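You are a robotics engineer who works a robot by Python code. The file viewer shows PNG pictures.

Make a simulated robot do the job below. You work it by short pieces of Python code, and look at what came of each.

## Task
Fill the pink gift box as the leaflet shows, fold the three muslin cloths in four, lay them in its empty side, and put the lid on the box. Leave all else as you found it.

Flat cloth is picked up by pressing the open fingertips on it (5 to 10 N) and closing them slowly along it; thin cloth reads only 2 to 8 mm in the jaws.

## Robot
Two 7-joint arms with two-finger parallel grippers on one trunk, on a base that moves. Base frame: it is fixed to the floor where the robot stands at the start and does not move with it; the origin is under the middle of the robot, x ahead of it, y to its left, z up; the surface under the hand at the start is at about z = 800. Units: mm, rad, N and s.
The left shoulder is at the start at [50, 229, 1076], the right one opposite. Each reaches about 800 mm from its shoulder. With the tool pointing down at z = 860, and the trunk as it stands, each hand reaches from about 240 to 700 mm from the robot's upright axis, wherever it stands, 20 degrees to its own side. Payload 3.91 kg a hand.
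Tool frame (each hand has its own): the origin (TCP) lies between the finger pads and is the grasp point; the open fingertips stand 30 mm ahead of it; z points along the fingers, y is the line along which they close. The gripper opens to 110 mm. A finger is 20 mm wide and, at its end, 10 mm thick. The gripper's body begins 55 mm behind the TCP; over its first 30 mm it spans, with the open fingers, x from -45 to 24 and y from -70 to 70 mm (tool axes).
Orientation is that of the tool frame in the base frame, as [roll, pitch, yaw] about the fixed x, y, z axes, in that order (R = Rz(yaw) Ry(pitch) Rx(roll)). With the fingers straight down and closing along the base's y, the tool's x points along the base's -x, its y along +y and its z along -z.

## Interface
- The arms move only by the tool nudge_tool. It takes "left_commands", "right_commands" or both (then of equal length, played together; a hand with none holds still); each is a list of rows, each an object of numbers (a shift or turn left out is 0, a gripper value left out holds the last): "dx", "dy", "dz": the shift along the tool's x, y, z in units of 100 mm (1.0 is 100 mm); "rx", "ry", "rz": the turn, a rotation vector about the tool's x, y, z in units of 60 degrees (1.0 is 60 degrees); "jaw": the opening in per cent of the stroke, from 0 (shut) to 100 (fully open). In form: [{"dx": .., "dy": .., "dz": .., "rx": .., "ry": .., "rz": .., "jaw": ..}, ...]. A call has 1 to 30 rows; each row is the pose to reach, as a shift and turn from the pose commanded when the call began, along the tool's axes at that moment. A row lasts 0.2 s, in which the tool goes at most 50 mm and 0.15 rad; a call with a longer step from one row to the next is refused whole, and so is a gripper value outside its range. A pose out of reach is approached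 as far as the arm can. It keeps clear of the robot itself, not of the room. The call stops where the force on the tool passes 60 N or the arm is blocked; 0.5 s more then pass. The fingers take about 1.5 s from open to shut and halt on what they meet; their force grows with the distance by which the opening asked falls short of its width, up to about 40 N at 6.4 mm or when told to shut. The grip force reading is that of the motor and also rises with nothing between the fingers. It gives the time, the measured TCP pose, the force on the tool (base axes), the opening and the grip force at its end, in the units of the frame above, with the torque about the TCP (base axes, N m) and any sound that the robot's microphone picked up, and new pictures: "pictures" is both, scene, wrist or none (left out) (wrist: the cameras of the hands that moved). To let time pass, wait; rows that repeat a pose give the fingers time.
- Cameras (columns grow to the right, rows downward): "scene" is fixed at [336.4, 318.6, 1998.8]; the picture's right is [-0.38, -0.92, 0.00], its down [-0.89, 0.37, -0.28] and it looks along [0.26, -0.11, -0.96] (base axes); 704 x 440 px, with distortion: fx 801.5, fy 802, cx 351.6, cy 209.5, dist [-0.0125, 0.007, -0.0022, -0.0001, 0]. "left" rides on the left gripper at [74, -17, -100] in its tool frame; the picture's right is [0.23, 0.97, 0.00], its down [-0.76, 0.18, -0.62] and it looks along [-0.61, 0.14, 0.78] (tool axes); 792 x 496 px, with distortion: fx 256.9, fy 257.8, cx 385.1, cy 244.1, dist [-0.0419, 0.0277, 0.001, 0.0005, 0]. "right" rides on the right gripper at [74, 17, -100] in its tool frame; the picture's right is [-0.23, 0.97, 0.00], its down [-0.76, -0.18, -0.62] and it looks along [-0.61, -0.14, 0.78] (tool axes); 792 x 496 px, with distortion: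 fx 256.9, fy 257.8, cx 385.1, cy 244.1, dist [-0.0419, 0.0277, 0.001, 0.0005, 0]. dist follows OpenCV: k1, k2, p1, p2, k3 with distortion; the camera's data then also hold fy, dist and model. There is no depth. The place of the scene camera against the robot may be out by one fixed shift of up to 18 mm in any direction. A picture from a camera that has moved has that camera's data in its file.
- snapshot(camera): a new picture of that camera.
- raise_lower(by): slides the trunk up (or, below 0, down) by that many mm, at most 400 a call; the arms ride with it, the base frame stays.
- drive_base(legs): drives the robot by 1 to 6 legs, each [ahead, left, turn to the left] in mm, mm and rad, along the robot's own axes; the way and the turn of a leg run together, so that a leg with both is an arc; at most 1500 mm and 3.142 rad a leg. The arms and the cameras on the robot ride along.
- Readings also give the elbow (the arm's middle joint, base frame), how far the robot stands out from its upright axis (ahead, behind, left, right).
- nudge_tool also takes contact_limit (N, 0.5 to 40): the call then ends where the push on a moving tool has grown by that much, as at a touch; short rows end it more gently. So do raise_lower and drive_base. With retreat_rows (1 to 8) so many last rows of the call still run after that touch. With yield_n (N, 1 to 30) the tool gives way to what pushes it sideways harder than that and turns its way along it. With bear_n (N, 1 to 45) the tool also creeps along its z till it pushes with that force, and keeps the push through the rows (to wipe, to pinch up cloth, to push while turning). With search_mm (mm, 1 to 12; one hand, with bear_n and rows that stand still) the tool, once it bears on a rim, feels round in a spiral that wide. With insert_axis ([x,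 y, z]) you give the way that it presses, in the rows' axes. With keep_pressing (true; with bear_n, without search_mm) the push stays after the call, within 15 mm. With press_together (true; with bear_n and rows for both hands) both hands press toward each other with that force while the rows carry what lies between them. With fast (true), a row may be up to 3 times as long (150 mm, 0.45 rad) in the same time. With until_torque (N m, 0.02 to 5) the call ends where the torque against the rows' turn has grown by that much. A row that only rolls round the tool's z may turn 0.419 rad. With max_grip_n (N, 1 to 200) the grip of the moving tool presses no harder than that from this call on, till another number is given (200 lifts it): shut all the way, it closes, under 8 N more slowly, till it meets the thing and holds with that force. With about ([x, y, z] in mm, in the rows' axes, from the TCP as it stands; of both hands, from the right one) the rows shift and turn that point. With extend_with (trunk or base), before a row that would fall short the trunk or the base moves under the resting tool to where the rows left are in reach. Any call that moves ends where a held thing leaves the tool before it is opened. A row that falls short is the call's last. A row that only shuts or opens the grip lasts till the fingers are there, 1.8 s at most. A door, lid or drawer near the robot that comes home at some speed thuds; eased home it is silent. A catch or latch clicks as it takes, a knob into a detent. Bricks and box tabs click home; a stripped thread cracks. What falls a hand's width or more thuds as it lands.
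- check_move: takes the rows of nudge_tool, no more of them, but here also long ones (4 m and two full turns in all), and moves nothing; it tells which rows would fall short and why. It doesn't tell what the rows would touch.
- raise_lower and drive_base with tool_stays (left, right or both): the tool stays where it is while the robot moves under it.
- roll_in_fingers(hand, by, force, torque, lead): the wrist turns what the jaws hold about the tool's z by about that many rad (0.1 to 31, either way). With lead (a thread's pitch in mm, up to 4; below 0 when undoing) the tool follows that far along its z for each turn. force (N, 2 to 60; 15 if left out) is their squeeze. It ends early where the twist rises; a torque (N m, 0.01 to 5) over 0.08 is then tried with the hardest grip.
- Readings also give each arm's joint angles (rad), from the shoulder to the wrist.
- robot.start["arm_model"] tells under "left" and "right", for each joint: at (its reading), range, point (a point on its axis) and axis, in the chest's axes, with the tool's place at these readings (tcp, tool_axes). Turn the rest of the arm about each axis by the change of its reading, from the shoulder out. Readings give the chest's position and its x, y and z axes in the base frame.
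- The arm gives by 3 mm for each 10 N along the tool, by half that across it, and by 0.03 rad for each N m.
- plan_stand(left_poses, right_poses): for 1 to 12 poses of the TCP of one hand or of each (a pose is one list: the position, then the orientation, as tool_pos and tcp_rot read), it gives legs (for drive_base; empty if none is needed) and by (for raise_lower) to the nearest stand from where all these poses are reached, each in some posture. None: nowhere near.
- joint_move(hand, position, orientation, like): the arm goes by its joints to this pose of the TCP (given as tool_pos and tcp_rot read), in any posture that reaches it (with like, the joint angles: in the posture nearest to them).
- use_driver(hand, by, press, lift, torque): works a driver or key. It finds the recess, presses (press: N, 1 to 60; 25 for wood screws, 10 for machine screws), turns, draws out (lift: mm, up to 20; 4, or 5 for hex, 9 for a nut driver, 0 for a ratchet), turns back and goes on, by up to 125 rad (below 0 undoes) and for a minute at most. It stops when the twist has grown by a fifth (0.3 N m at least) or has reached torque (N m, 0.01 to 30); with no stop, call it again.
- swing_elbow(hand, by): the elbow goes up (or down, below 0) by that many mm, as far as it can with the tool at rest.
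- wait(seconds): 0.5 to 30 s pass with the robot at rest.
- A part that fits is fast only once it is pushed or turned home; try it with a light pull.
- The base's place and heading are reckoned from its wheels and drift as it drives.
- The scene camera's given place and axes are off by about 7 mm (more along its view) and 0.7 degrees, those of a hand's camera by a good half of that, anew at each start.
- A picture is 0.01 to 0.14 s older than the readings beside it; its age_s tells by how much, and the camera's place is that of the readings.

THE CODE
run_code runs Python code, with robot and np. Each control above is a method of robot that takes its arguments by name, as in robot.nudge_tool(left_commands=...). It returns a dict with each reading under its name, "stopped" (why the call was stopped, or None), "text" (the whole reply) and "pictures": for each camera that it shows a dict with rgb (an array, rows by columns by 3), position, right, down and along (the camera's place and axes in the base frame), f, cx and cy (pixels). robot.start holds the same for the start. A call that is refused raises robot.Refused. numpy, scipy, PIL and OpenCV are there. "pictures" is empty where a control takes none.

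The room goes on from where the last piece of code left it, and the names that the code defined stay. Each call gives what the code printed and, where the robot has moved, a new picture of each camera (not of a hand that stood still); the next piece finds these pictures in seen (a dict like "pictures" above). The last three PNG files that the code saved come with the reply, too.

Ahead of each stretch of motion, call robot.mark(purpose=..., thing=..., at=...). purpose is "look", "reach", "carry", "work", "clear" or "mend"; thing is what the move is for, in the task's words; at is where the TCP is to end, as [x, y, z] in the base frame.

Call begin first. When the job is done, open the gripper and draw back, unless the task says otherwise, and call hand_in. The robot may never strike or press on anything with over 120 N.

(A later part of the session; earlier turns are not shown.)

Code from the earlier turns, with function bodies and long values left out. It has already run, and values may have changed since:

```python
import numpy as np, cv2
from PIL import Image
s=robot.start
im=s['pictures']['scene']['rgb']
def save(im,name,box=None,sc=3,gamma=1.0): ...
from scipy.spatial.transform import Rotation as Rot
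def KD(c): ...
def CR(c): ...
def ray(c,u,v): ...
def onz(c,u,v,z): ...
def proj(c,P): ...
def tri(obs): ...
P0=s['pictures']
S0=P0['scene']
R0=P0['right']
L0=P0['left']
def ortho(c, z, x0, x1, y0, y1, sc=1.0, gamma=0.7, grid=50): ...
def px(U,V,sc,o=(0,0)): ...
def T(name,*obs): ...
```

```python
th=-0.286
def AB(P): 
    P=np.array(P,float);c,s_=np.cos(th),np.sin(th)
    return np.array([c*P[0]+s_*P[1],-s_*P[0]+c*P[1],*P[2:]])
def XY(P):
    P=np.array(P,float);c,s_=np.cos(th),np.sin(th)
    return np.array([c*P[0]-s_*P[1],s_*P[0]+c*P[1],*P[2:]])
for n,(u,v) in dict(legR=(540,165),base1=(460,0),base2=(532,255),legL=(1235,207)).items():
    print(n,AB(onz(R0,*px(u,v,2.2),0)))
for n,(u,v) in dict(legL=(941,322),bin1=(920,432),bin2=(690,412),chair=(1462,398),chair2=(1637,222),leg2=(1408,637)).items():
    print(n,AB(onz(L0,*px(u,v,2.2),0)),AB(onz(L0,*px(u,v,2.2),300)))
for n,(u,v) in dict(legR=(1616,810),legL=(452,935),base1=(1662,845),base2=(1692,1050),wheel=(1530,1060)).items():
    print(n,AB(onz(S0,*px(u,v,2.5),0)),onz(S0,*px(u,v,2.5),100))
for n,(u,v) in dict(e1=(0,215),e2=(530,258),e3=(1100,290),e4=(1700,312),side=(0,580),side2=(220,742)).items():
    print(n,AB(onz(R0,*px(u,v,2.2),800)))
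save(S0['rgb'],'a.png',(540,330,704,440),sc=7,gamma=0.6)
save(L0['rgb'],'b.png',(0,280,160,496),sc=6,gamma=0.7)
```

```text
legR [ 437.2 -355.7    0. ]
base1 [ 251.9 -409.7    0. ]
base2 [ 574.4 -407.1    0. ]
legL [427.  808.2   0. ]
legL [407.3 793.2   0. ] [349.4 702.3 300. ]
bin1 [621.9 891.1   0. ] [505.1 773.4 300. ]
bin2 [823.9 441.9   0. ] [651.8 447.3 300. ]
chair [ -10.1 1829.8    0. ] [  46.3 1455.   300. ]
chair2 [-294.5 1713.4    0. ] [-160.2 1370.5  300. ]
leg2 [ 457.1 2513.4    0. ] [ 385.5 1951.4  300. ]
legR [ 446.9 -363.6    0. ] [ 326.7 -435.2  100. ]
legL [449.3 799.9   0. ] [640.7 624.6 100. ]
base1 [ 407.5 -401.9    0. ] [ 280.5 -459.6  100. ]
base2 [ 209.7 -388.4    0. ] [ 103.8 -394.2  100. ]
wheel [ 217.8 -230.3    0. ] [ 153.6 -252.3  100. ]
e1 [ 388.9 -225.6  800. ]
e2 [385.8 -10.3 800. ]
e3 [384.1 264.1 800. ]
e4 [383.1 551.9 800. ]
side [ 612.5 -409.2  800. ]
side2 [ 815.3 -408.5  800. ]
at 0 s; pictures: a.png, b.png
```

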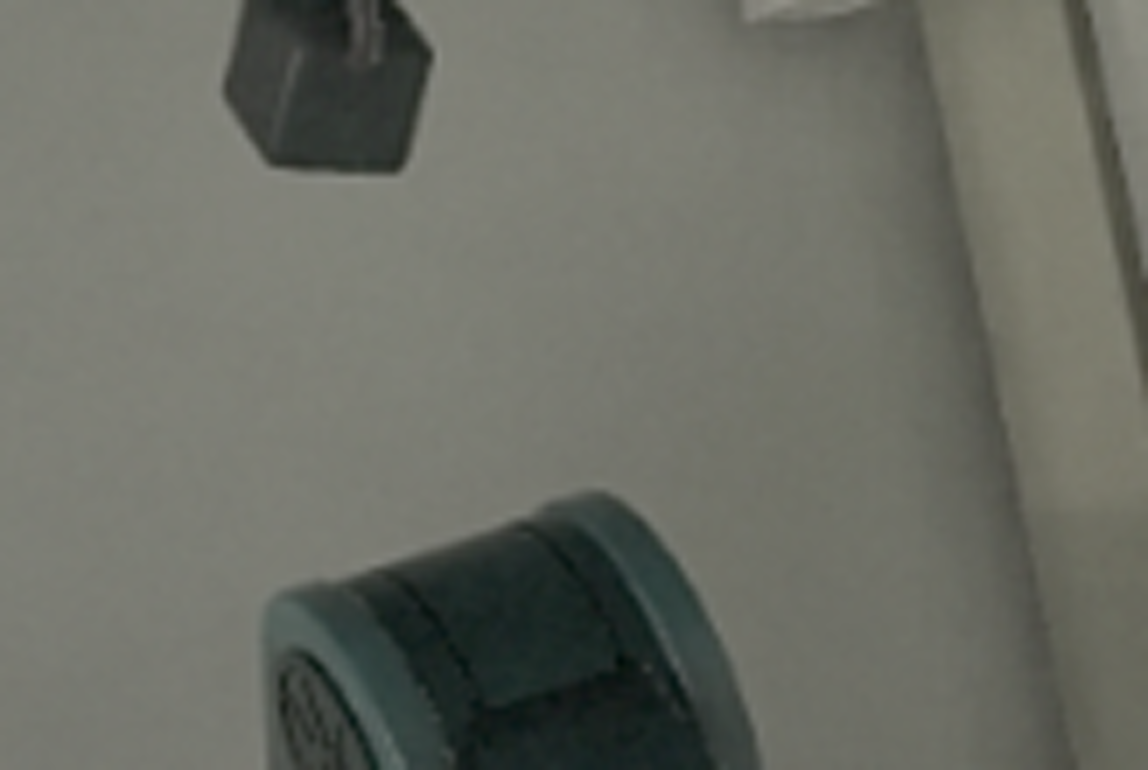

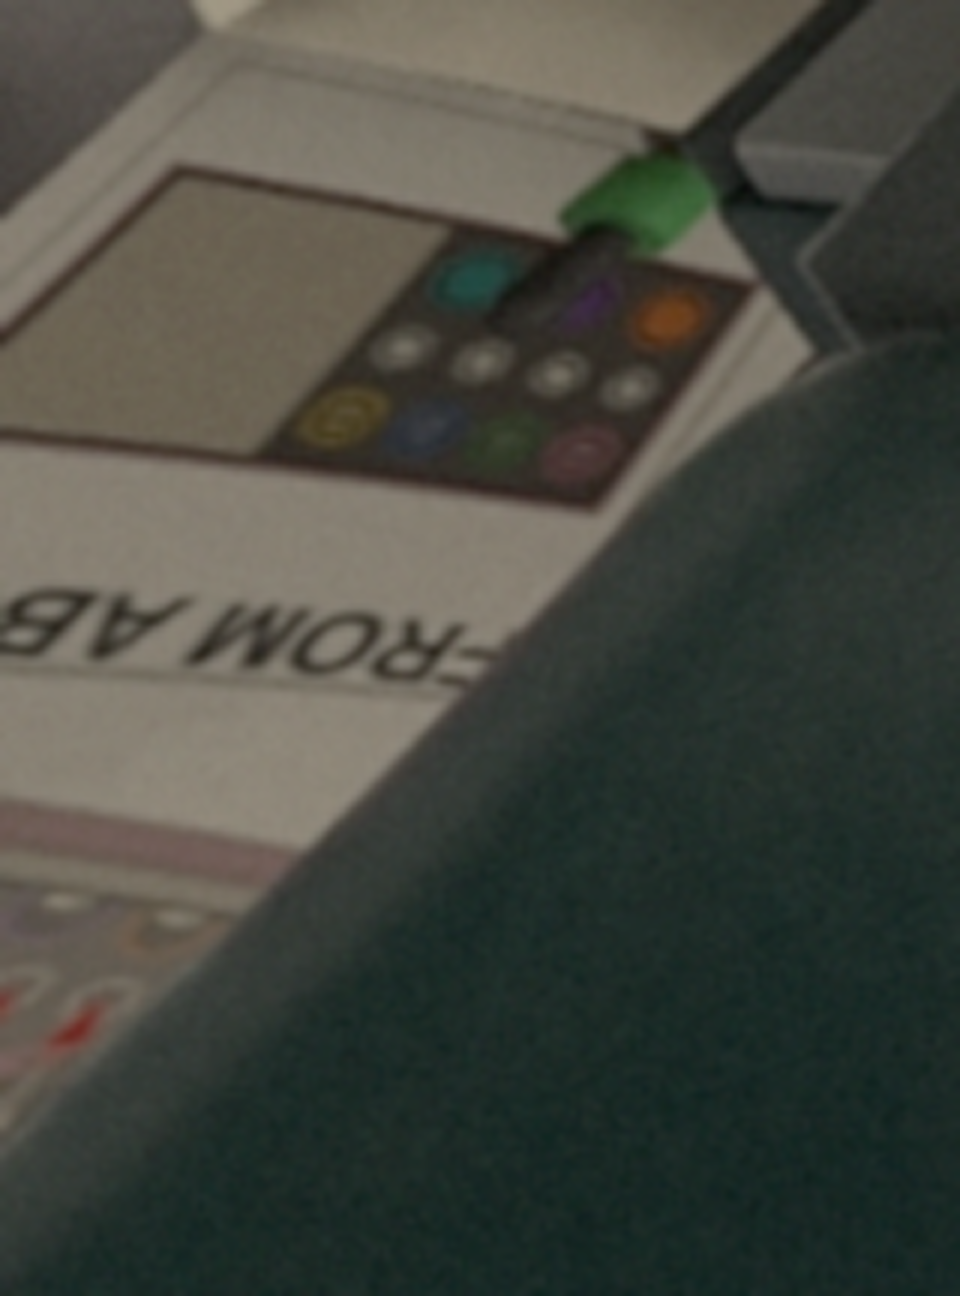

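```python
from scipy.optimize import least_squares
AM=s['arm_model']
def rodr(a,t):
    a=a/np.linalg.norm(a);K=np.array([[0,-a[2],a[1]],[a[2],0,-a[0]],[-a[1],a[0],0]]);return np.eye(3)+np.sin(t)*K+(1-np.cos(t))*K@K
AMn={h:{k:np.array(v,float) for k,v in AM[h].items()} for h in AM}
def fk(h,q,jac=False):
    m=AMn[h];R=np.eye(3);t=np.zeros(3);pts=[];axs=[]
    for i in range(7):
        p=m['point'][i];a=m['axis'][i]
        pts.append(R@p+t);axs.append(R@a)
        Ri=rodr(a,q[i]-m['at'][i]);t=t+R@(p-Ri@p);R=R@Ri
    P=R@m['tcp']+t;Rt=R@m['tool_axes'].T
    if jac:
        J=np.array([np.r_[np.cross(a,P-p),a] for p,a in zip(pts,axs)]).T
        return P,Rt,np.array(pts),J
    return P,Rt,np.array(pts)
def ik(h,P,R,q0,it=80,center=0.05):
    rg=AMn[h]['range'];q=np.array(q0,float);mid=rg.mean(1);half=(rg[:,1]-rg[:,0])/2
    W=np.diag([1,1,1,200,200,200.])
    for k in range(it):
        p,r,pts,J=fk(h,q,True)
        e=np.r_[P-p,Rot.from_matrix(R@r.T).as_rotvec()]
        Jw=W@J;ew=W@e
        n=np.linalg.norm(ew)
        if n>60: ew=ew*60/n
        Ji=Jw.T@np.linalg.inv(Jw@Jw.T+100*np.eye(6))
        x=(q-mid)/half
        dq=Ji@ew+(np.eye(7)-np.linalg.pinv(Jw)@Jw)@(-center*x**5*(k<it-15))
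        q=np.clip(q+dq,rg[:,0]+.02,rg[:,1]-.02)
    p,r,pts=fk(h,q)
    return q,np.linalg.norm(P-p),np.linalg.norm(Rot.from_matrix(R@r.T).as_rotvec()),pts
def Rz(a): return rodr(np.array([0,0,1.]),a)
def Ry(a): return rodr(np.array([0,1.,0]),a)
def Rx(a): return rodr(np.array([1.,0,0]),a)
DOWN=np.diag([-1.,1,-1])
def RD(yaw=0,tilt=0,roll=0):
    # yaw,tilt,roll in degrees, table frame; tilt>0: fingers lean forward; roll>0: fingers lean to the left
    return Rz(np.radians(yaw))@Ry(-np.radians(tilt))@Rx(np.radians(roll))@DOWN
def test(h,stand,pose,q0=None,cz=1076):
    a0,b0,hd=stand;Rb=Rz(np.radians(hd));P=Rb.T@(np.array(pose[0],float)-[a0,b0,cz]);R=Rb.T@pose[1]
    q,e,er,pts=ik(h,P,R,AMn[h]['at'] if q0 is None else q0)
    return q,e,er,pts@Rb.T+[a0,b0,cz]
for h in AMn: print(np.linalg.norm(AMn[h]['point'][3]-AMn[h]['point'][1]),np.linalg.norm(AMn[h]['point'][5]-AMn[h]['point'][3]))
tg={'right':dict(pink=(610,95,880),yellow=(520,55,880),green=(700,240,880),tube=(725,-86,880),tube2=(468,89,880),orange=(655,-114,860),purple=(712,-178,860),teal=(502,-44,860),hpink=(615,535,930),hor=(495,520,930),hy=(615,378,930)),
'left':dict(blue=(710,487,880),tube=(735,427,880),green=(700,240,880),hpink=(615,535,930),hy=(615,378,930),pink=(610,95,880))}
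for stand in [(190,250,0),(190,280,8),(190,260,16),(170,280,16)]:
    print(stand)
    for h in tg:
        for n,p in tg[h].items():
            q,e,er,pts=test(h,stand,(p,RD(0)))
            print('  ',h,n,round(e),round(er,2),'d',round(np.linalg.norm(pts[5]-pts[1])),np.round(q*57.3),pts[3])
```

```text
310.69248462104775 300.6795802843951
310.5952671886679 300.68623180983855
(190, 250, 0)
   right pink 0 0.0 d 377 [  94.   43.  -96.  111.  -88.   86. -112.] [ 480.2 -175.3 1091.1]
   right yellow 0 0.0 d 282 [  93.   57.  -94.  133.  -90.   88. -105.] [ 423.6 -229.4 1082.9]
   right green 0 0.0 d 510 [  94.   11.  -97.   75.  -85.   85. -117.] [ 547.6  -18.1 1093.2]
   right tube 0 0.0 d 497 [  91.   51.  -93.   79.  -89.   88. -152.] [ 450.3 -207.5 1080.3]
   right tube2 0 0.0 d 238 [ 94.  52. -96. 142. -90.  86. -90.] [ 446.9 -210.3 1088.6]
   right orange 0 0.0 d 437 [  88.   65.  -92.   96.  -91.   86. -149.] [ 388.5 -251.7 1069.4]
   right purple 0 0.0 d 513 [  88.   59.  -92.   73.  -90.   86. -165.] [ 417.3 -233.9 1069.2]
   right teal 0 0.0 d 271 [  83.   79.  -89.  135.  -95.   87. -124.] [ 316.5 -279.9 1067.3]
   right hpink 202 0.34 d 603 [  97.  -22.  -91.   26.  -83.   92. -112.] [ 518.2  154.9 1110. ]
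   right hor 111 0.21 d 551 [101. -22. -92.  59. -78.  88. -88.] [ 514.7  154.9 1131.2]
   right hy 0 0.0 d 520 [ 101.   -9.  -95.   71.  -78.   87. -101.] [ 538.4   87.5 1130.9]
   left blue 0 0.0 d 470 [  98.   43. -103.   87.   96.  -83.   43.] [ 478.6  675.9 1105. ]
   left tube 0 0.0 d 498 [  97.   32. -102.   79.   97.  -83.   46.] [ 512.2  626.  1104.6]
   left green 0 0.0 d 518 [  96.    7. -101.   72.   99.  -83.   63.] [ 548.8  497.5 1105.3]
   left hpink 0 0.0 d 382 [ 108.   62. -104.  110.   99.  -89.   47.] [ 397.6  742.8 1121.7]
   left hy 0 0.0 d 391 [ 108.   37. -103.  108.  103.  -83.   69.] [ 489.   649.4 1149.9]
   left pink 0 0.0 d 533 [ 95. -14. -98.  66.  98. -84.  79.] [ 535.   384.6 1100.3]
(190, 280, 8)
   right pink 0 0.0 d 341 [  92.   61.  -93.  120.  -90.   88. -113.] [ 475.7 -173.7 1080.1]
   right yellow 0 0.0 d 249 [  87.   77.  -89.  140.  -91.   90. -109.] [ 402.1 -221.5 1072.4]
   right green 0 0.0 d 465 [  94.   28.  -97.   89.  -86.   85. -112.] [ 568.3  -29.3 1093.1]
   right tube 0 0.0 d 477 [  90.   68.  -91.   85.  -90.   89. -155.] [ 445.7 -196.9 1075.1]
   right tube2 36 0.12 d 232 [ 89.  72. -91. 143. -92.  89. -95.] [ 423.7 -210.5 1073.5]
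   right orange 0 0.0 d 422 [  84.   81.  -87.  100.  -92.   86. -153.] [ 378.9 -231.1 1069.4]
   right purple 0 0.0 d 502 [  86.   74.  -89.   77.  -90.   87. -169.] [ 414.3 -215.5 1068.2]
   right teal 0 0.0 d 254 [  76.   99.  -84.  138.  -94.   83. -133.] [ 285.9 -249.9 1085.5]
   right hpink 42 0.07 d 586 [  97.  -22.  -92.   40.  -82.   91. -105.] [ 528.1  231.5 1110.7]
   right hor 0 0.0 d 513 [103. -20. -94.  73. -76.  85. -80.] [ 529.   221.9 1139. ]
   right hy 0 0.0 d 470 [102.   8. -96.  87. -78.  86. -94.] [ 575.4   80.4 1136.3]
   left blue 0 0.0 d 503 [  97.   26. -102.   77.   98.  -83.   42.] [ 474.3  670.5 1104.9]
   left tube 0 0.0 d 534 [  95.   14. -100.   66.   98.  -84.   42.] [ 500.9  613.5 1099.5]
   left green 0 0.0 d 563 [ 93. -11. -97.  53.  97. -86.  56.] [ 515.8  476.8 1090.8]
   left hpink 0 0.0 d 410 [ 106.   45. -103.  103.  101.  -86.   49.] [ 402.8  747.4 1138. ]
   left hy 0 0.0 d 432 [ 106.   21. -101.   98.  104.  -83.   67.] [ 478.7  643.9 1154.1]
   left pink 88 0.15 d 574 [ 90. -22. -92.  48.  92. -89.  71.] [ 503.9  420.1 1077.3]
(190, 260, 16)
   right pink 0 0.0 d 312 [  90.   70.  -91.  126.  -91.   89. -108.] [ 500.2 -184.8 1075.2]
   right yellow 15 0.05 d 232 [  84.   86.  -86.  143.  -91.   89. -104.] [ 425.8 -230.8 1073.2]
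   right green 0 0.0 d 440 [  94.   37.  -96.   95.  -87.   86. -106.] [ 596.5  -41.4 1091.1]
   right tube 0 0.0 d 446 [  87.   80.  -87.   94.  -91.   90. -150.] [ 454.3 -216.6 1072.8]
   right tube2 68 0.22 d 232 [ 86.  81. -88. 143. -92.  90. -89.] [ 450.6 -218.6 1072. ]
   right orange 0 0.0 d 392 [  79.   94.  -85.  108.  -91.   85. -150.] [ 386.  -245.1 1078.1]
   right purple 0 0.0 d 472 [  82.   88.  -86.   86.  -90.   86. -165.] [ 417.6 -234.3 1072.6]
   right teal 9 0.03 d 232 [  72.  112.  -83.  143.  -94.   79. -130.] [ 295.8 -255.3 1107. ]
   right hpink 0 0.0 d 576 [  98.  -18.  -94.   46.  -80.   90. -100.] [ 544.5  242.8 1114.6]
   right hor 0 0.0 d 507 [103. -14. -95.  75. -76.  85. -75.] [ 552.2  225.5 1138.9]
   right hy 0 0.0 d 454 [102.  15. -97.  92. -79.  86. -88.] [ 605.    78.  1135.8]
   left blue 0 0.0 d 535 [  95.   15. -100.   65.   98.  -84.   34.] [ 450.3  635.9 1098.9]
   left tube 0 0.0 d 564 [ 93.   3. -98.  53.  98. -85.  33.] [ 474.4  575.5 1091.1]
   left green 0 0.0 d 583 [ 92. -21. -95.  42.  96. -87.  47.] [ 481.9  446.7 1083. ]
   left hpink 0 0.0 d 444 [ 105.   35. -102.   94.  102.  -85.   42.] [ 378.5  719.6 1140.3]
   left hy 0 0.0 d 457 [ 105.   13. -100.   91.  104.  -83.   59.] [ 446.4  625.1 1150.9]
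   left pink 135 0.24 d 574 [ 90. -22. -92.  48.  92. -88.  67.] [ 481.3  442.4 1077.7]
(170, 280, 16)
   right pink 0 0.0 d 330 [  89.   72.  -90.  122.  -91.   89. -114.] [ 471.5 -171.8 1074.3]
   right yellow 0 0.0 d 240 [  83.   89.  -85.  141.  -91.   89. -112.] [ 391.5 -216.7 1074.7]
   right green 0 0.0 d 451 [  93.   40.  -96.   93.  -87.   86. -111.] [ 573.   -31.8 1089.1]
   right tube 0 0.0 d 472 [  87.   78.  -88.   87.  -91.   89. -156.] [ 443.4 -191.2 1072.9]
   right tube2 49 0.16 d 232 [ 84.  85. -86. 143. -92.  90. -97.] [ 408.5 -209.6 1072.9]
   right orange 0 0.0 d 419 [  80.   92.  -85.  101.  -91.   85. -155.] [ 375.8 -222.2 1076.1]
   right purple 0 0.0 d 500 [  83.   84.  -87.   78.  -90.   86. -171.] [ 413.6 -207.3 1070.7]
   right teal 0 0.0 d 252 [  73.  111.  -83.  139.  -93.   79. -136.] [ 277.1 -235.5 1105.9]
   right hpink 0 0.0 d 571 [  98.  -14.  -95.   49.  -80.   90. -101.] [ 537.5  244.6 1115.7]
   right hor 0 0.0 d 497 [103. -10. -95.  79. -76.  85. -77.] [ 545.2  224.2 1139.8]
   right hy 0 0.0 d 454 [101.  18. -97.  92. -79.  87. -92.] [ 586.4   79.  1133.1]
   left blue 0 0.0 d 556 [ 94.   9. -99.  57.  98. -85.  31.] [ 444.3  625.8 1093.5]
   left tube 0 0.0 d 587 [ 92.  -5. -97.  40.  96. -87.  29.] [ 462.9  554.3 1083.6]
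   left green 86 0.14 d 604 [ 90. -22. -92.  26.  91. -89.  40.] [ 461.3  462.4 1074.1]
   left hpink 0 0.0 d 463 [ 104.   30. -102.   89.  102.  -85.   42.] [ 378.6  719.8 1139.9]
   left hy 0 0.0 d 482 [ 104.    8. -100.   84.  104.  -84.   58.] [ 438.5  620.1 1145.7]
   left pink 188 0.32 d 589 [ 90. -22. -92.  39.  92. -89.  63.] [ 461.3  462.4 1076.3]
at 0 s; pictures: none, as the robot has not moved
```

```python
tg={'right':dict(pink=(610,95,880),yellow=(520,55,880),green=(700,240,880),tube=(725,-86,880),tube2=(468,89,880),tube2up=(468,89,960),orange=(655,-114,860),purple=(712,-178,860),teal=(502,-44,860),hpink=(615,535,880),hpinkup=(615,535,960),hor=(495,520,870),hy=(615,378,930)),
'left':dict(blue=(710,487,880),blueup=(710,487,960),tube=(735,427,880),tubeup=(735,427,960),hpink=(615,535,930),hy=(615,378,930))}
for stand,cz in [((150,290,14),1076),((150,310,10),1076),((160,310,10),1130),((160,300,12),1150),((170,320,6),1130)]:
    print(stand,cz)
    for h in tg:
        out=[]
        for n,p in tg[h].items():
            q,e,er,pts=test(h,stand,(p,RD(10)),cz=cz)
            out.append(f"{n}:{round(e)}/d{round(np.linalg.norm(pts[5]-pts[1]))}/q2 {round(q[1]*57.3)}/q4 {round(q[3]*57.3)}")
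        print('  ',h,'; '.join(out))
def pose(p,R):
    return list(map(float,XY(p)))+list(map(float,Rot.from_matrix(Rz(th)@R).as_euler('xyz')))
r=robot.plan_stand(left_poses=[pose(p,RD(10)) for p in tg['left'].values()],right_poses=[pose(p,RD(10)) for n,p in tg['right'].items() if n!='hy'])
print(r)
```

```text
(150, 290, 14) 1076
   right pink:0/d357/q2 68/q4 116; yellow:0/d267/q2 85/q4 136; green:0/d474/q2 36/q4 86; tube:0/d500/q2 72/q4 78; tube2:19/d232/q2 82/q4 143; tube2up:5/d232/q2 80/q4 143; orange:0/d446/q2 86/q4 94; purple:0/d526/q2 77/q4 69; teal:0/d279/q2 105/q4 133; hpink:0/d581/q2 -16/q4 44; hpinkup:0/d586/q2 -17/q4 41; hor:0/d502/q2 -10/q4 77; hy:0/d470/q2 17/q4 87
   left blue:0/d568/q2 7/q4 51; blueup:0/d573/q2 6/q4 48; tube:0/d600/q2 -9/q4 30; tubeup:0/d604/q2 -11/q4 25; hpink:0/d474/q2 29/q4 86; hy:0/d496/q2 7/q4 79
(150, 310, 10) 1076
   right pink:0/d371/q2 65/q4 113; yellow:0/d284/q2 82/q4 132; green:0/d484/q2 33/q4 83; tube:0/d518/q2 65/q4 72; tube2:4/d232/q2 80/q4 143; tube2up:0/d241/q2 79/q4 141; orange:0/d466/q2 80/q4 88; purple:0/d546/q2 70/q4 61; teal:0/d298/q2 100/q4 129; hpink:0/d580/q2 -18/q4 44; hpinkup:0/d585/q2 -19/q4 41; hor:0/d498/q2 -11/q4 78; hy:0/d474/q2 15/q4 86
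   left blue:0/d553/q2 12/q4 58; blueup:0/d558/q2 11/q4 56; tube:0/d587/q2 -2/q4 40; tubeup:0/d592/q2 -4/q4 36; hpink:0/d458/q2 32/q4 91; hy:0/d487/q2 10/q4 82
(160, 310, 10) 1130
   right pink:0/d366/q2 65/q4 114; yellow:0/d280/q2 82/q4 133; green:0/d478/q2 33/q4 85; tube:0/d512/q2 67/q4 74; tube2:6/d232/q2 80/q4 143; tube2up:13/d232/q2 81/q4 143; orange:0/d463/q2 80/q4 89; purple:0/d542/q2 70/q4 62; teal:0/d299/q2 100/q4 129; hpink:0/d577/q2 -18/q4 46; hpinkup:0/d574/q2 -17/q4 48; hor:0/d498/q2 -12/q4 79; hy:0/d464/q2 15/q4 89
   left blue:0/d547/q2 13/q4 61; blueup:0/d544/q2 14/q4 62; tube:0/d581/q2 0/q4 44; tubeup:0/d578/q2 1/q4 46; hpink:0/d446/q2 34/q4 94; hy:0/d476/q2 10/q4 85
(160, 300, 12) 1150
   right pink:0/d363/q2 66/q4 115; yellow:0/d277/q2 83/q4 134; green:0/d476/q2 35/q4 85; tube:0/d506/q2 69/q4 76; tube2:8/d232/q2 80/q4 143; tube2up:22/d232/q2 82/q4 143; orange:0/d457/q2 82/q4 91; purple:0/d536/q2 73/q4 65; teal:0/d295/q2 100/q4 130; hpink:0/d580/q2 -17/q4 44; hpinkup:0/d574/q2 -16/q4 48; hor:0/d503/q2 -11/q4 77; hy:0/d463/q2 16/q4 89
   left blue:0/d556/q2 11/q4 56; blueup:0/d551/q2 12/q4 59; tube:0/d589/q2 -4/q4 39; tubeup:0/d584/q2 -2/q4 42; hpink:0/d455/q2 32/q4 91; hy:0/d481/q2 9/q4 84
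(170, 320, 6) 1130
   right pink:0/d371/q2 61/q4 113; yellow:0/d286/q2 78/q4 132; green:0/d482/q2 29/q4 83; tube:0/d519/q2 62/q4 71; tube2:0/d232/q2 77/q4 143; tube2up:7/d232/q2 78/q4 143; orange:0/d469/q2 75/q4 87; purple:0/d549/q2 65/q4 60; teal:0/d305/q2 95/q4 128; hpink:0/d577/q2 -21/q4 46; hpinkup:0/d574/q2 -20/q4 48; hor:0/d497/q2 -15/q4 79; hy:0/d466/q2 12/q4 88
   left blue:0/d522/q2 21/q4 70; blueup:0/d519/q2 21/q4 71; tube:0/d557/q2 8/q4 56; tubeup:0/d554/q2 9/q4 58; hpink:0/d420/q2 40/q4 101; hy:0/d454/q2 15/q4 92
{'stopped': None, 'text': 'legs: None\nby: None', 'legs': None, 'by': None, 'pictures': {}}
at 0 s; pictures: scene
```

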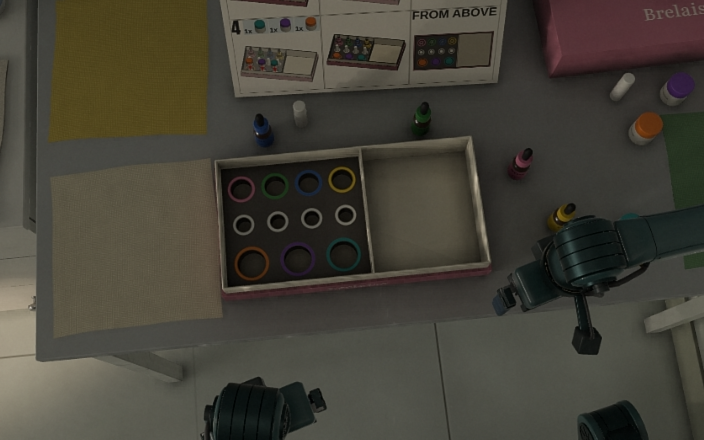

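```python
def relpose(stand,p,R,dz=0):
    a0,b0,hd=stand;Rb=Rz(np.radians(hd));P=Rb.T@(np.array(p,float)-[a0,b0,dz]);R=Rb.T@R
    return list(map(float,P))+list(map(float,Rot.from_matrix(R).as_euler('xyz')))
for stand in [(160,315,10),(160,310,16)]:
  print(stand)
  for h in tg:
    for n,p in tg[h].items():
        r=robot.plan_stand(**{h+'_poses':[relpose(stand,p,RD(10))]})
        print('  ',h,n,r['legs'],r['by'])
```

```text
(160, 315, 10)
   right pink [] 0.0
   right yellow [] 0.0
   right green [] 0.0
   right tube [[0.0, -75.0, 0.0]] 0.0
   right tube2 [] -100.0
   right tube2up [] 0.0
   right orange [] 0.0
   right purple [[75.0, 0.0, 0.0]] 0.0
   right teal [] 0.0
   right hpink [[75.0, 75.0, 0.0]] 0.0
   right hpinkup [[75.0, 75.0, 0.0]] 0.0
   right hor [] 0.0
   right hy [] 0.0
   left blue [[75.0, 0.0, 0.0]] 0.0
   left blueup [[75.0, 0.0, 0.0]] 0.0
   left tube [[75.0, -75.0, 0.0]] 0.0
   left tubeup [[75.0, -75.0, 0.0]] 0.0
   left hpink [] 0.0
   left hy [[150.0, 0.0, 0.0]] 0.0
(160, 310, 16)
   right pink [] 0.0
   right yellow [] 0.0
   right green [] 0.0
   right tube [] 0.0
   right tube2 [[-75.0, 0.0, 0.0]] 0.0
   right tube2up [] -100.0
   right orange [] 0.0
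   right purple [[75.0, 0.0, 0.0]] 0.0
   right teal [] 0.0
   right hpink [[75.0, 75.0, 0.0]] 0.0
   right hpinkup [[75.0, 75.0, 0.0]] 0.0
   right hor [] 0.0
   right hy [] 0.0
   left blue [[75.0, -75.0, 0.0]] 0.0
   left blueup [[75.0, -75.0, 0.0]] 0.0
   left tube [[75.0, 0.0, 0.0], [0.0, 0.0, -0.262]] 0.0
   left tubeup [[75.0, 0.0, 0.0], [0.0, 0.0, -0.262]] 0.0
   left hpink [] 0.0
   left hy [[150.0, 0.0, 0.0]] 0.0
at 0 s; pictures: scene
```

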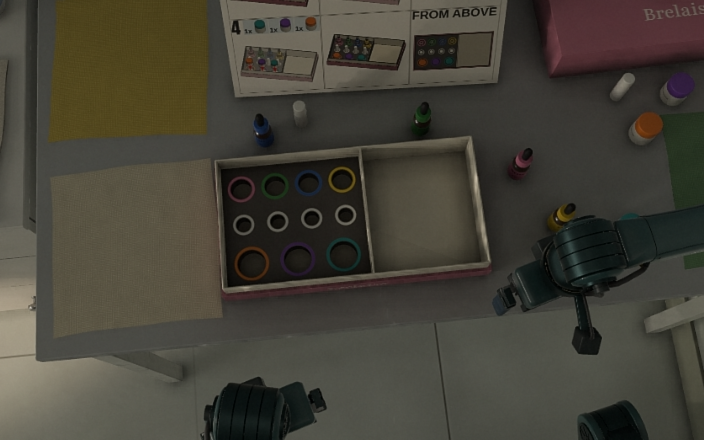

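```python
from scipy.spatial.transform import Slerp
ST=dict(s)
RT=Rz(th)
def upd(r):
    for k,v in r.items():
        if k not in('pictures','text','arm_model'): ST[k]=v
    return r
def cur(h):
    "pose in table frame"
    return AB(ST[h+'_tool_pos']),RT.T@Rot.from_euler('xyz',ST[h+'_tcp_rot']).as_matrix()
def row(h,P,R,jaw=None):
    p0,r0=cur(h);d=r0.T@(np.array(P,float)-p0)/100;w=Rot.from_matrix(r0.T@R).as_rotvec()/(np.pi/3)
    o=dict(dx=d[0],dy=d[1],dz=d[2],rx=w[0],ry=w[1],rz=w[2])
    if jaw is not None:o['jaw']=float(np.clip(jaw/1.1,0,100))
    return {k:float(v) for k,v in o.items()}
def rel2(stand,p,R,dz=0):
    a0,b0,hd=stand;Rb=Rz(np.radians(hd));P=Rb.T@(np.array(p,float)-[a0,b0,dz]);R=Rb.T@R
    return AB(P),RT.T@R
stand=(160,315,10)
for h in tg:
    for n,p in tg[h].items():
        r=robot.check_move(**{h+'_commands':[row(h,*rel2(stand,p,RD(10)))]})
        print('  ',h,n,r['text'].replace('\n',' | '))
```

```text
right pink every row is in reach
   right yellow every row is in reach
   right green every row is in reach
   right tube every row is in reach
   right tube2 right hand would fall short: row 1 (row 1: joint 4 at its end (1 is at the shoulder); short by 23.0 mm and 0.0 rad; the last pose is in reach with the trunk moved by 50.0 mm; with extend_with the robot looks for a place from which the rows are in reach)
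   right tube2up every row is in reach
   right orange every row is in reach
   right purple right hand would fall short: row 1 (row 1: joint 7 at its end (1 is at the shoulder); short by 79.0 mm and 0.0 rad; another posture of the arm reaches the last pose; with extend_with the robot looks for a place from which the rows are in reach)
   right teal every row is in reach
   right hpink every row is in reach
   right hpinkup every row is in reach
   right hor every row is in reach
   right hy every row is in reach
   left blue every row is in reach
   left blueup every row is in reach
   left tube every row is in reach
   left tubeup every row is in reach
   left hpink every row is in reach
   left hy left hand would fall short: row 1 (row 1: the arm would meet the other arm; short by 131.0 mm and 0.0 rad; the last pose is in reach with the trunk moved by 200.0 mm; with extend_with the robot looks for a place from which the rows are in reach)
at 0 s; pictures: scene
```

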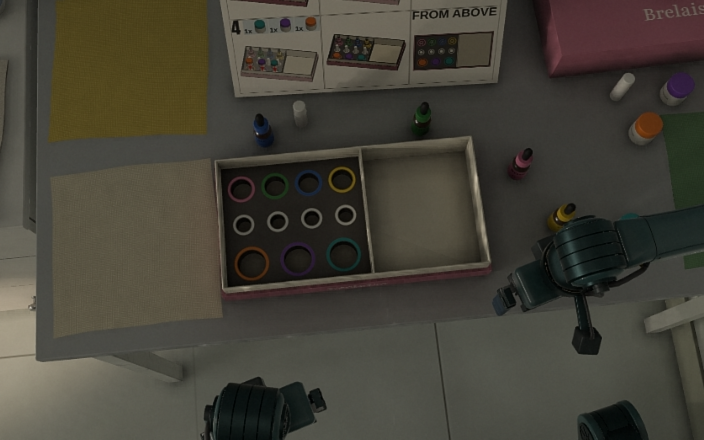

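```python
def basepose():
    x,y,hd=ST['robot x, y, heading'];p=AB([x,y]);return p[0],p[1],np.degrees(hd-th)
def leg_to(a,b,hd):
    a0,b0,h0=basepose();d=Rz(np.radians(h0))[:2,:2].T@np.array([a-a0,b-b0]);t=np.radians(hd-h0)
    V=np.eye(2) if abs(t)<1e-6 else np.array([[np.sin(t),-(1-np.cos(t))],[1-np.cos(t),np.sin(t)]])/t
    v=np.linalg.solve(V,d);return [float(v[0]),float(v[1]),float(t)]
def mark(purpose,thing,at): robot.mark(purpose=purpose,thing=thing,at=[float(v) for v in XY(at)])
def show(r=None,hs=('left','right')):
    if r is not None: print('stopped:',r['stopped'],'| t',r.get('t'), {k:r[k] for k in r if 'sound' in k or 'heard' in k})
    for h in hs:
        p,R=cur(h);print(h,p,'z',np.round(R[:,2],3).tolist(),'yaw',round(np.degrees(np.arctan2(-R[0,1],R[1,1])),1),'F',AB(ST[h+'_force']),'w',ST[h+'_gripper_width'],'g',ST[h+'_grasp_force'],'q',np.round(np.degrees(ST[h+'_joint angles'])),'elb',AB(ST[h+'_elbow']))
lg=leg_to(160,335,9);print(lg)
mark('reach','pink gift box',(566,423,989))
r=upd(robot.drive_base(legs=[lg]));print(r['text']);show(r);print(basepose())
```

```text
[230.11768238826312, 292.2331628837338, -0.1309203673205103]
t: 3.2
left_tool_pos: [692.0, 628.0, 995.9]
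left_tcp_rot: [3.138, 0.0, 3.023]
left_force: [0.5, -0.4, 0.6]
left_wrist_torque: [0.05, 0.07, 0.0]
left_gripper_width: 110.0
left_grasp_force: 0.1
left_joint angles: [2.396, 1.323, -2.166, 1.852, 1.803, -1.724, 0.494]
left_elbow: [438.9, 782.0, 1136.1]
right_tool_pos: [667.6, 246.9, 989.2]
right_tcp_rot: [3.136, 0.002, 3.021]
right_force: [0.1, 0.0, -0.3]
right_wrist_torque: [0.0, 0.02, 0.01]
right_gripper_width: 110.0
right_grasp_force: 0.1
right_joint angles: [1.747, 0.188, -1.452, 1.595, -1.395, 1.712, -1.716]
right_elbow: [569.9, -35.0, 1131.9]
trunk travel left (down, up): [-296.0, 207.0]
robot x, y, heading: [253.2, 276.9, -0.124]
stands out: [460.0, 300.0, 590.0, 320.0]
chest position: [253.3, 275.4, 1075.8]
chest axes: [[0.9922, -0.1249, 0.0003], [0.1249, 0.9922, 0.0], [-0.0003, 0.0, 1.0]]
stopped: None | t 3.2 {}
left [486.7 797.7 995.9] z [-0.001, 0.004, -1.0] yaw 9.6 F [ 0.6 -0.2  0.6] w 110.0 g 0.1 q [ 137.   76. -124.  106.  103.  -99.   28.] elb [ 200.5  874.1 1136.1]
right [570.8 425.2 989.2] z [0.001, 0.006, -1.0] yaw 9.5 F [ 0.1  0.  -0.3] w 110.0 g 0.1 q [100.  11. -83.  91. -80.  98. -98.] elb [ 556.6  127.2 1131.9]
(np.float64(164.79683030014226), np.float64(337.08434363379456), np.float64(9.281916281119335))
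at 3 s; pictures: scene, right, left
```

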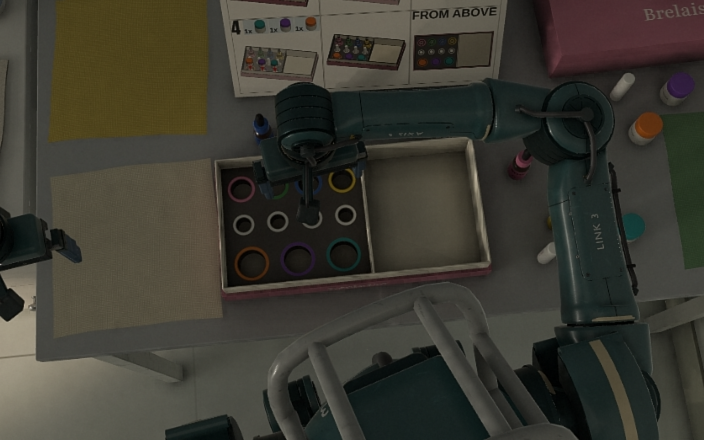

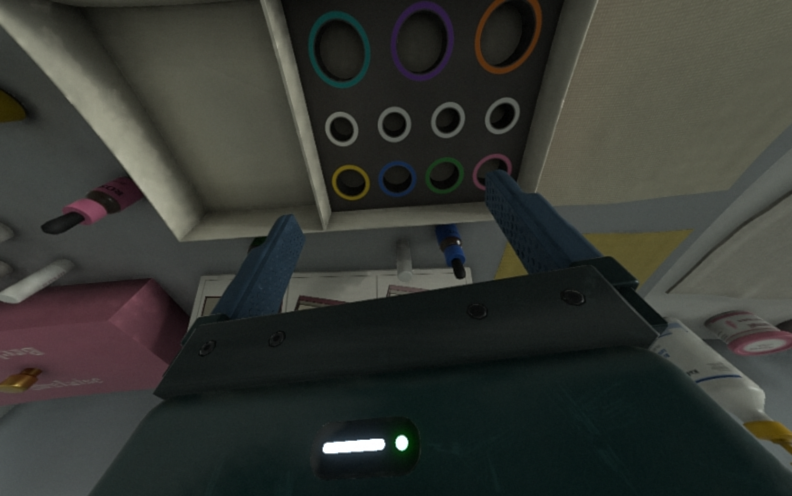

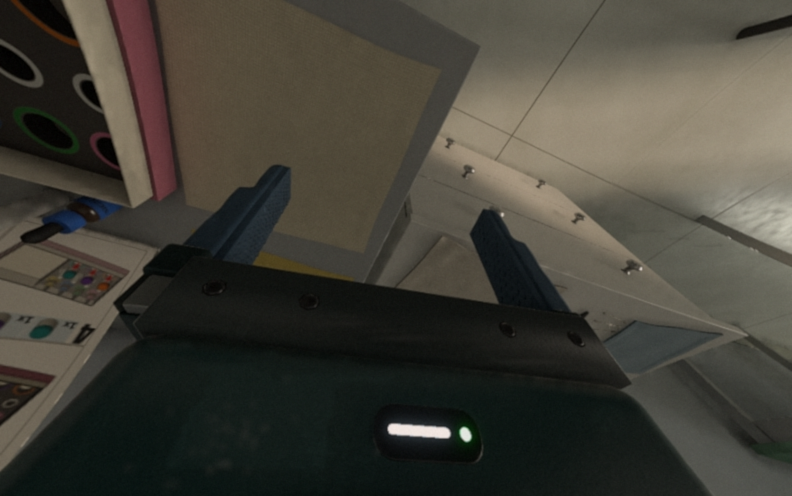

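```python
import copy,pickle
def tf(c):
    "camera into table frame"
    c=dict(c);c['position']=AB(c['position'])
    for k in('right','down','along'): c[k]=RT.T@np.array(c[k])
    return c
PIC={}
def keep(n,src=None):
    src=seen if src is None else src
    for k,v in src.items():
        c=tf(v)
        if k!='scene': c['tool']=cur(k);c['w']=ST[k+'_gripper_width'];c['base']=basepose()
        c['name']=k;PIC[k[0].upper()+str(n)]=c
_st=dict(ST);ST.update({k:v for k,v in s.items() if k in ST and k not in('pictures',)});keep(0,P0);ST.update(_st)
keep(1)
print(PIC.keys())
save(PIC['R1']['rgb'],'a.png',sc=2.2,gamma=0.7)
save(PIC['L1']['rgb'],'b.png',sc=2.2,gamma=0.7)
save(PIC['S1']['rgb'],'c.png',sc=2.5,gamma=0.7)
```

```text
dict_keys(['S0', 'R0', 'L0', 'S1', 'R1', 'L1'])
at 3 s; pictures: a.png, b.png, c.png
```

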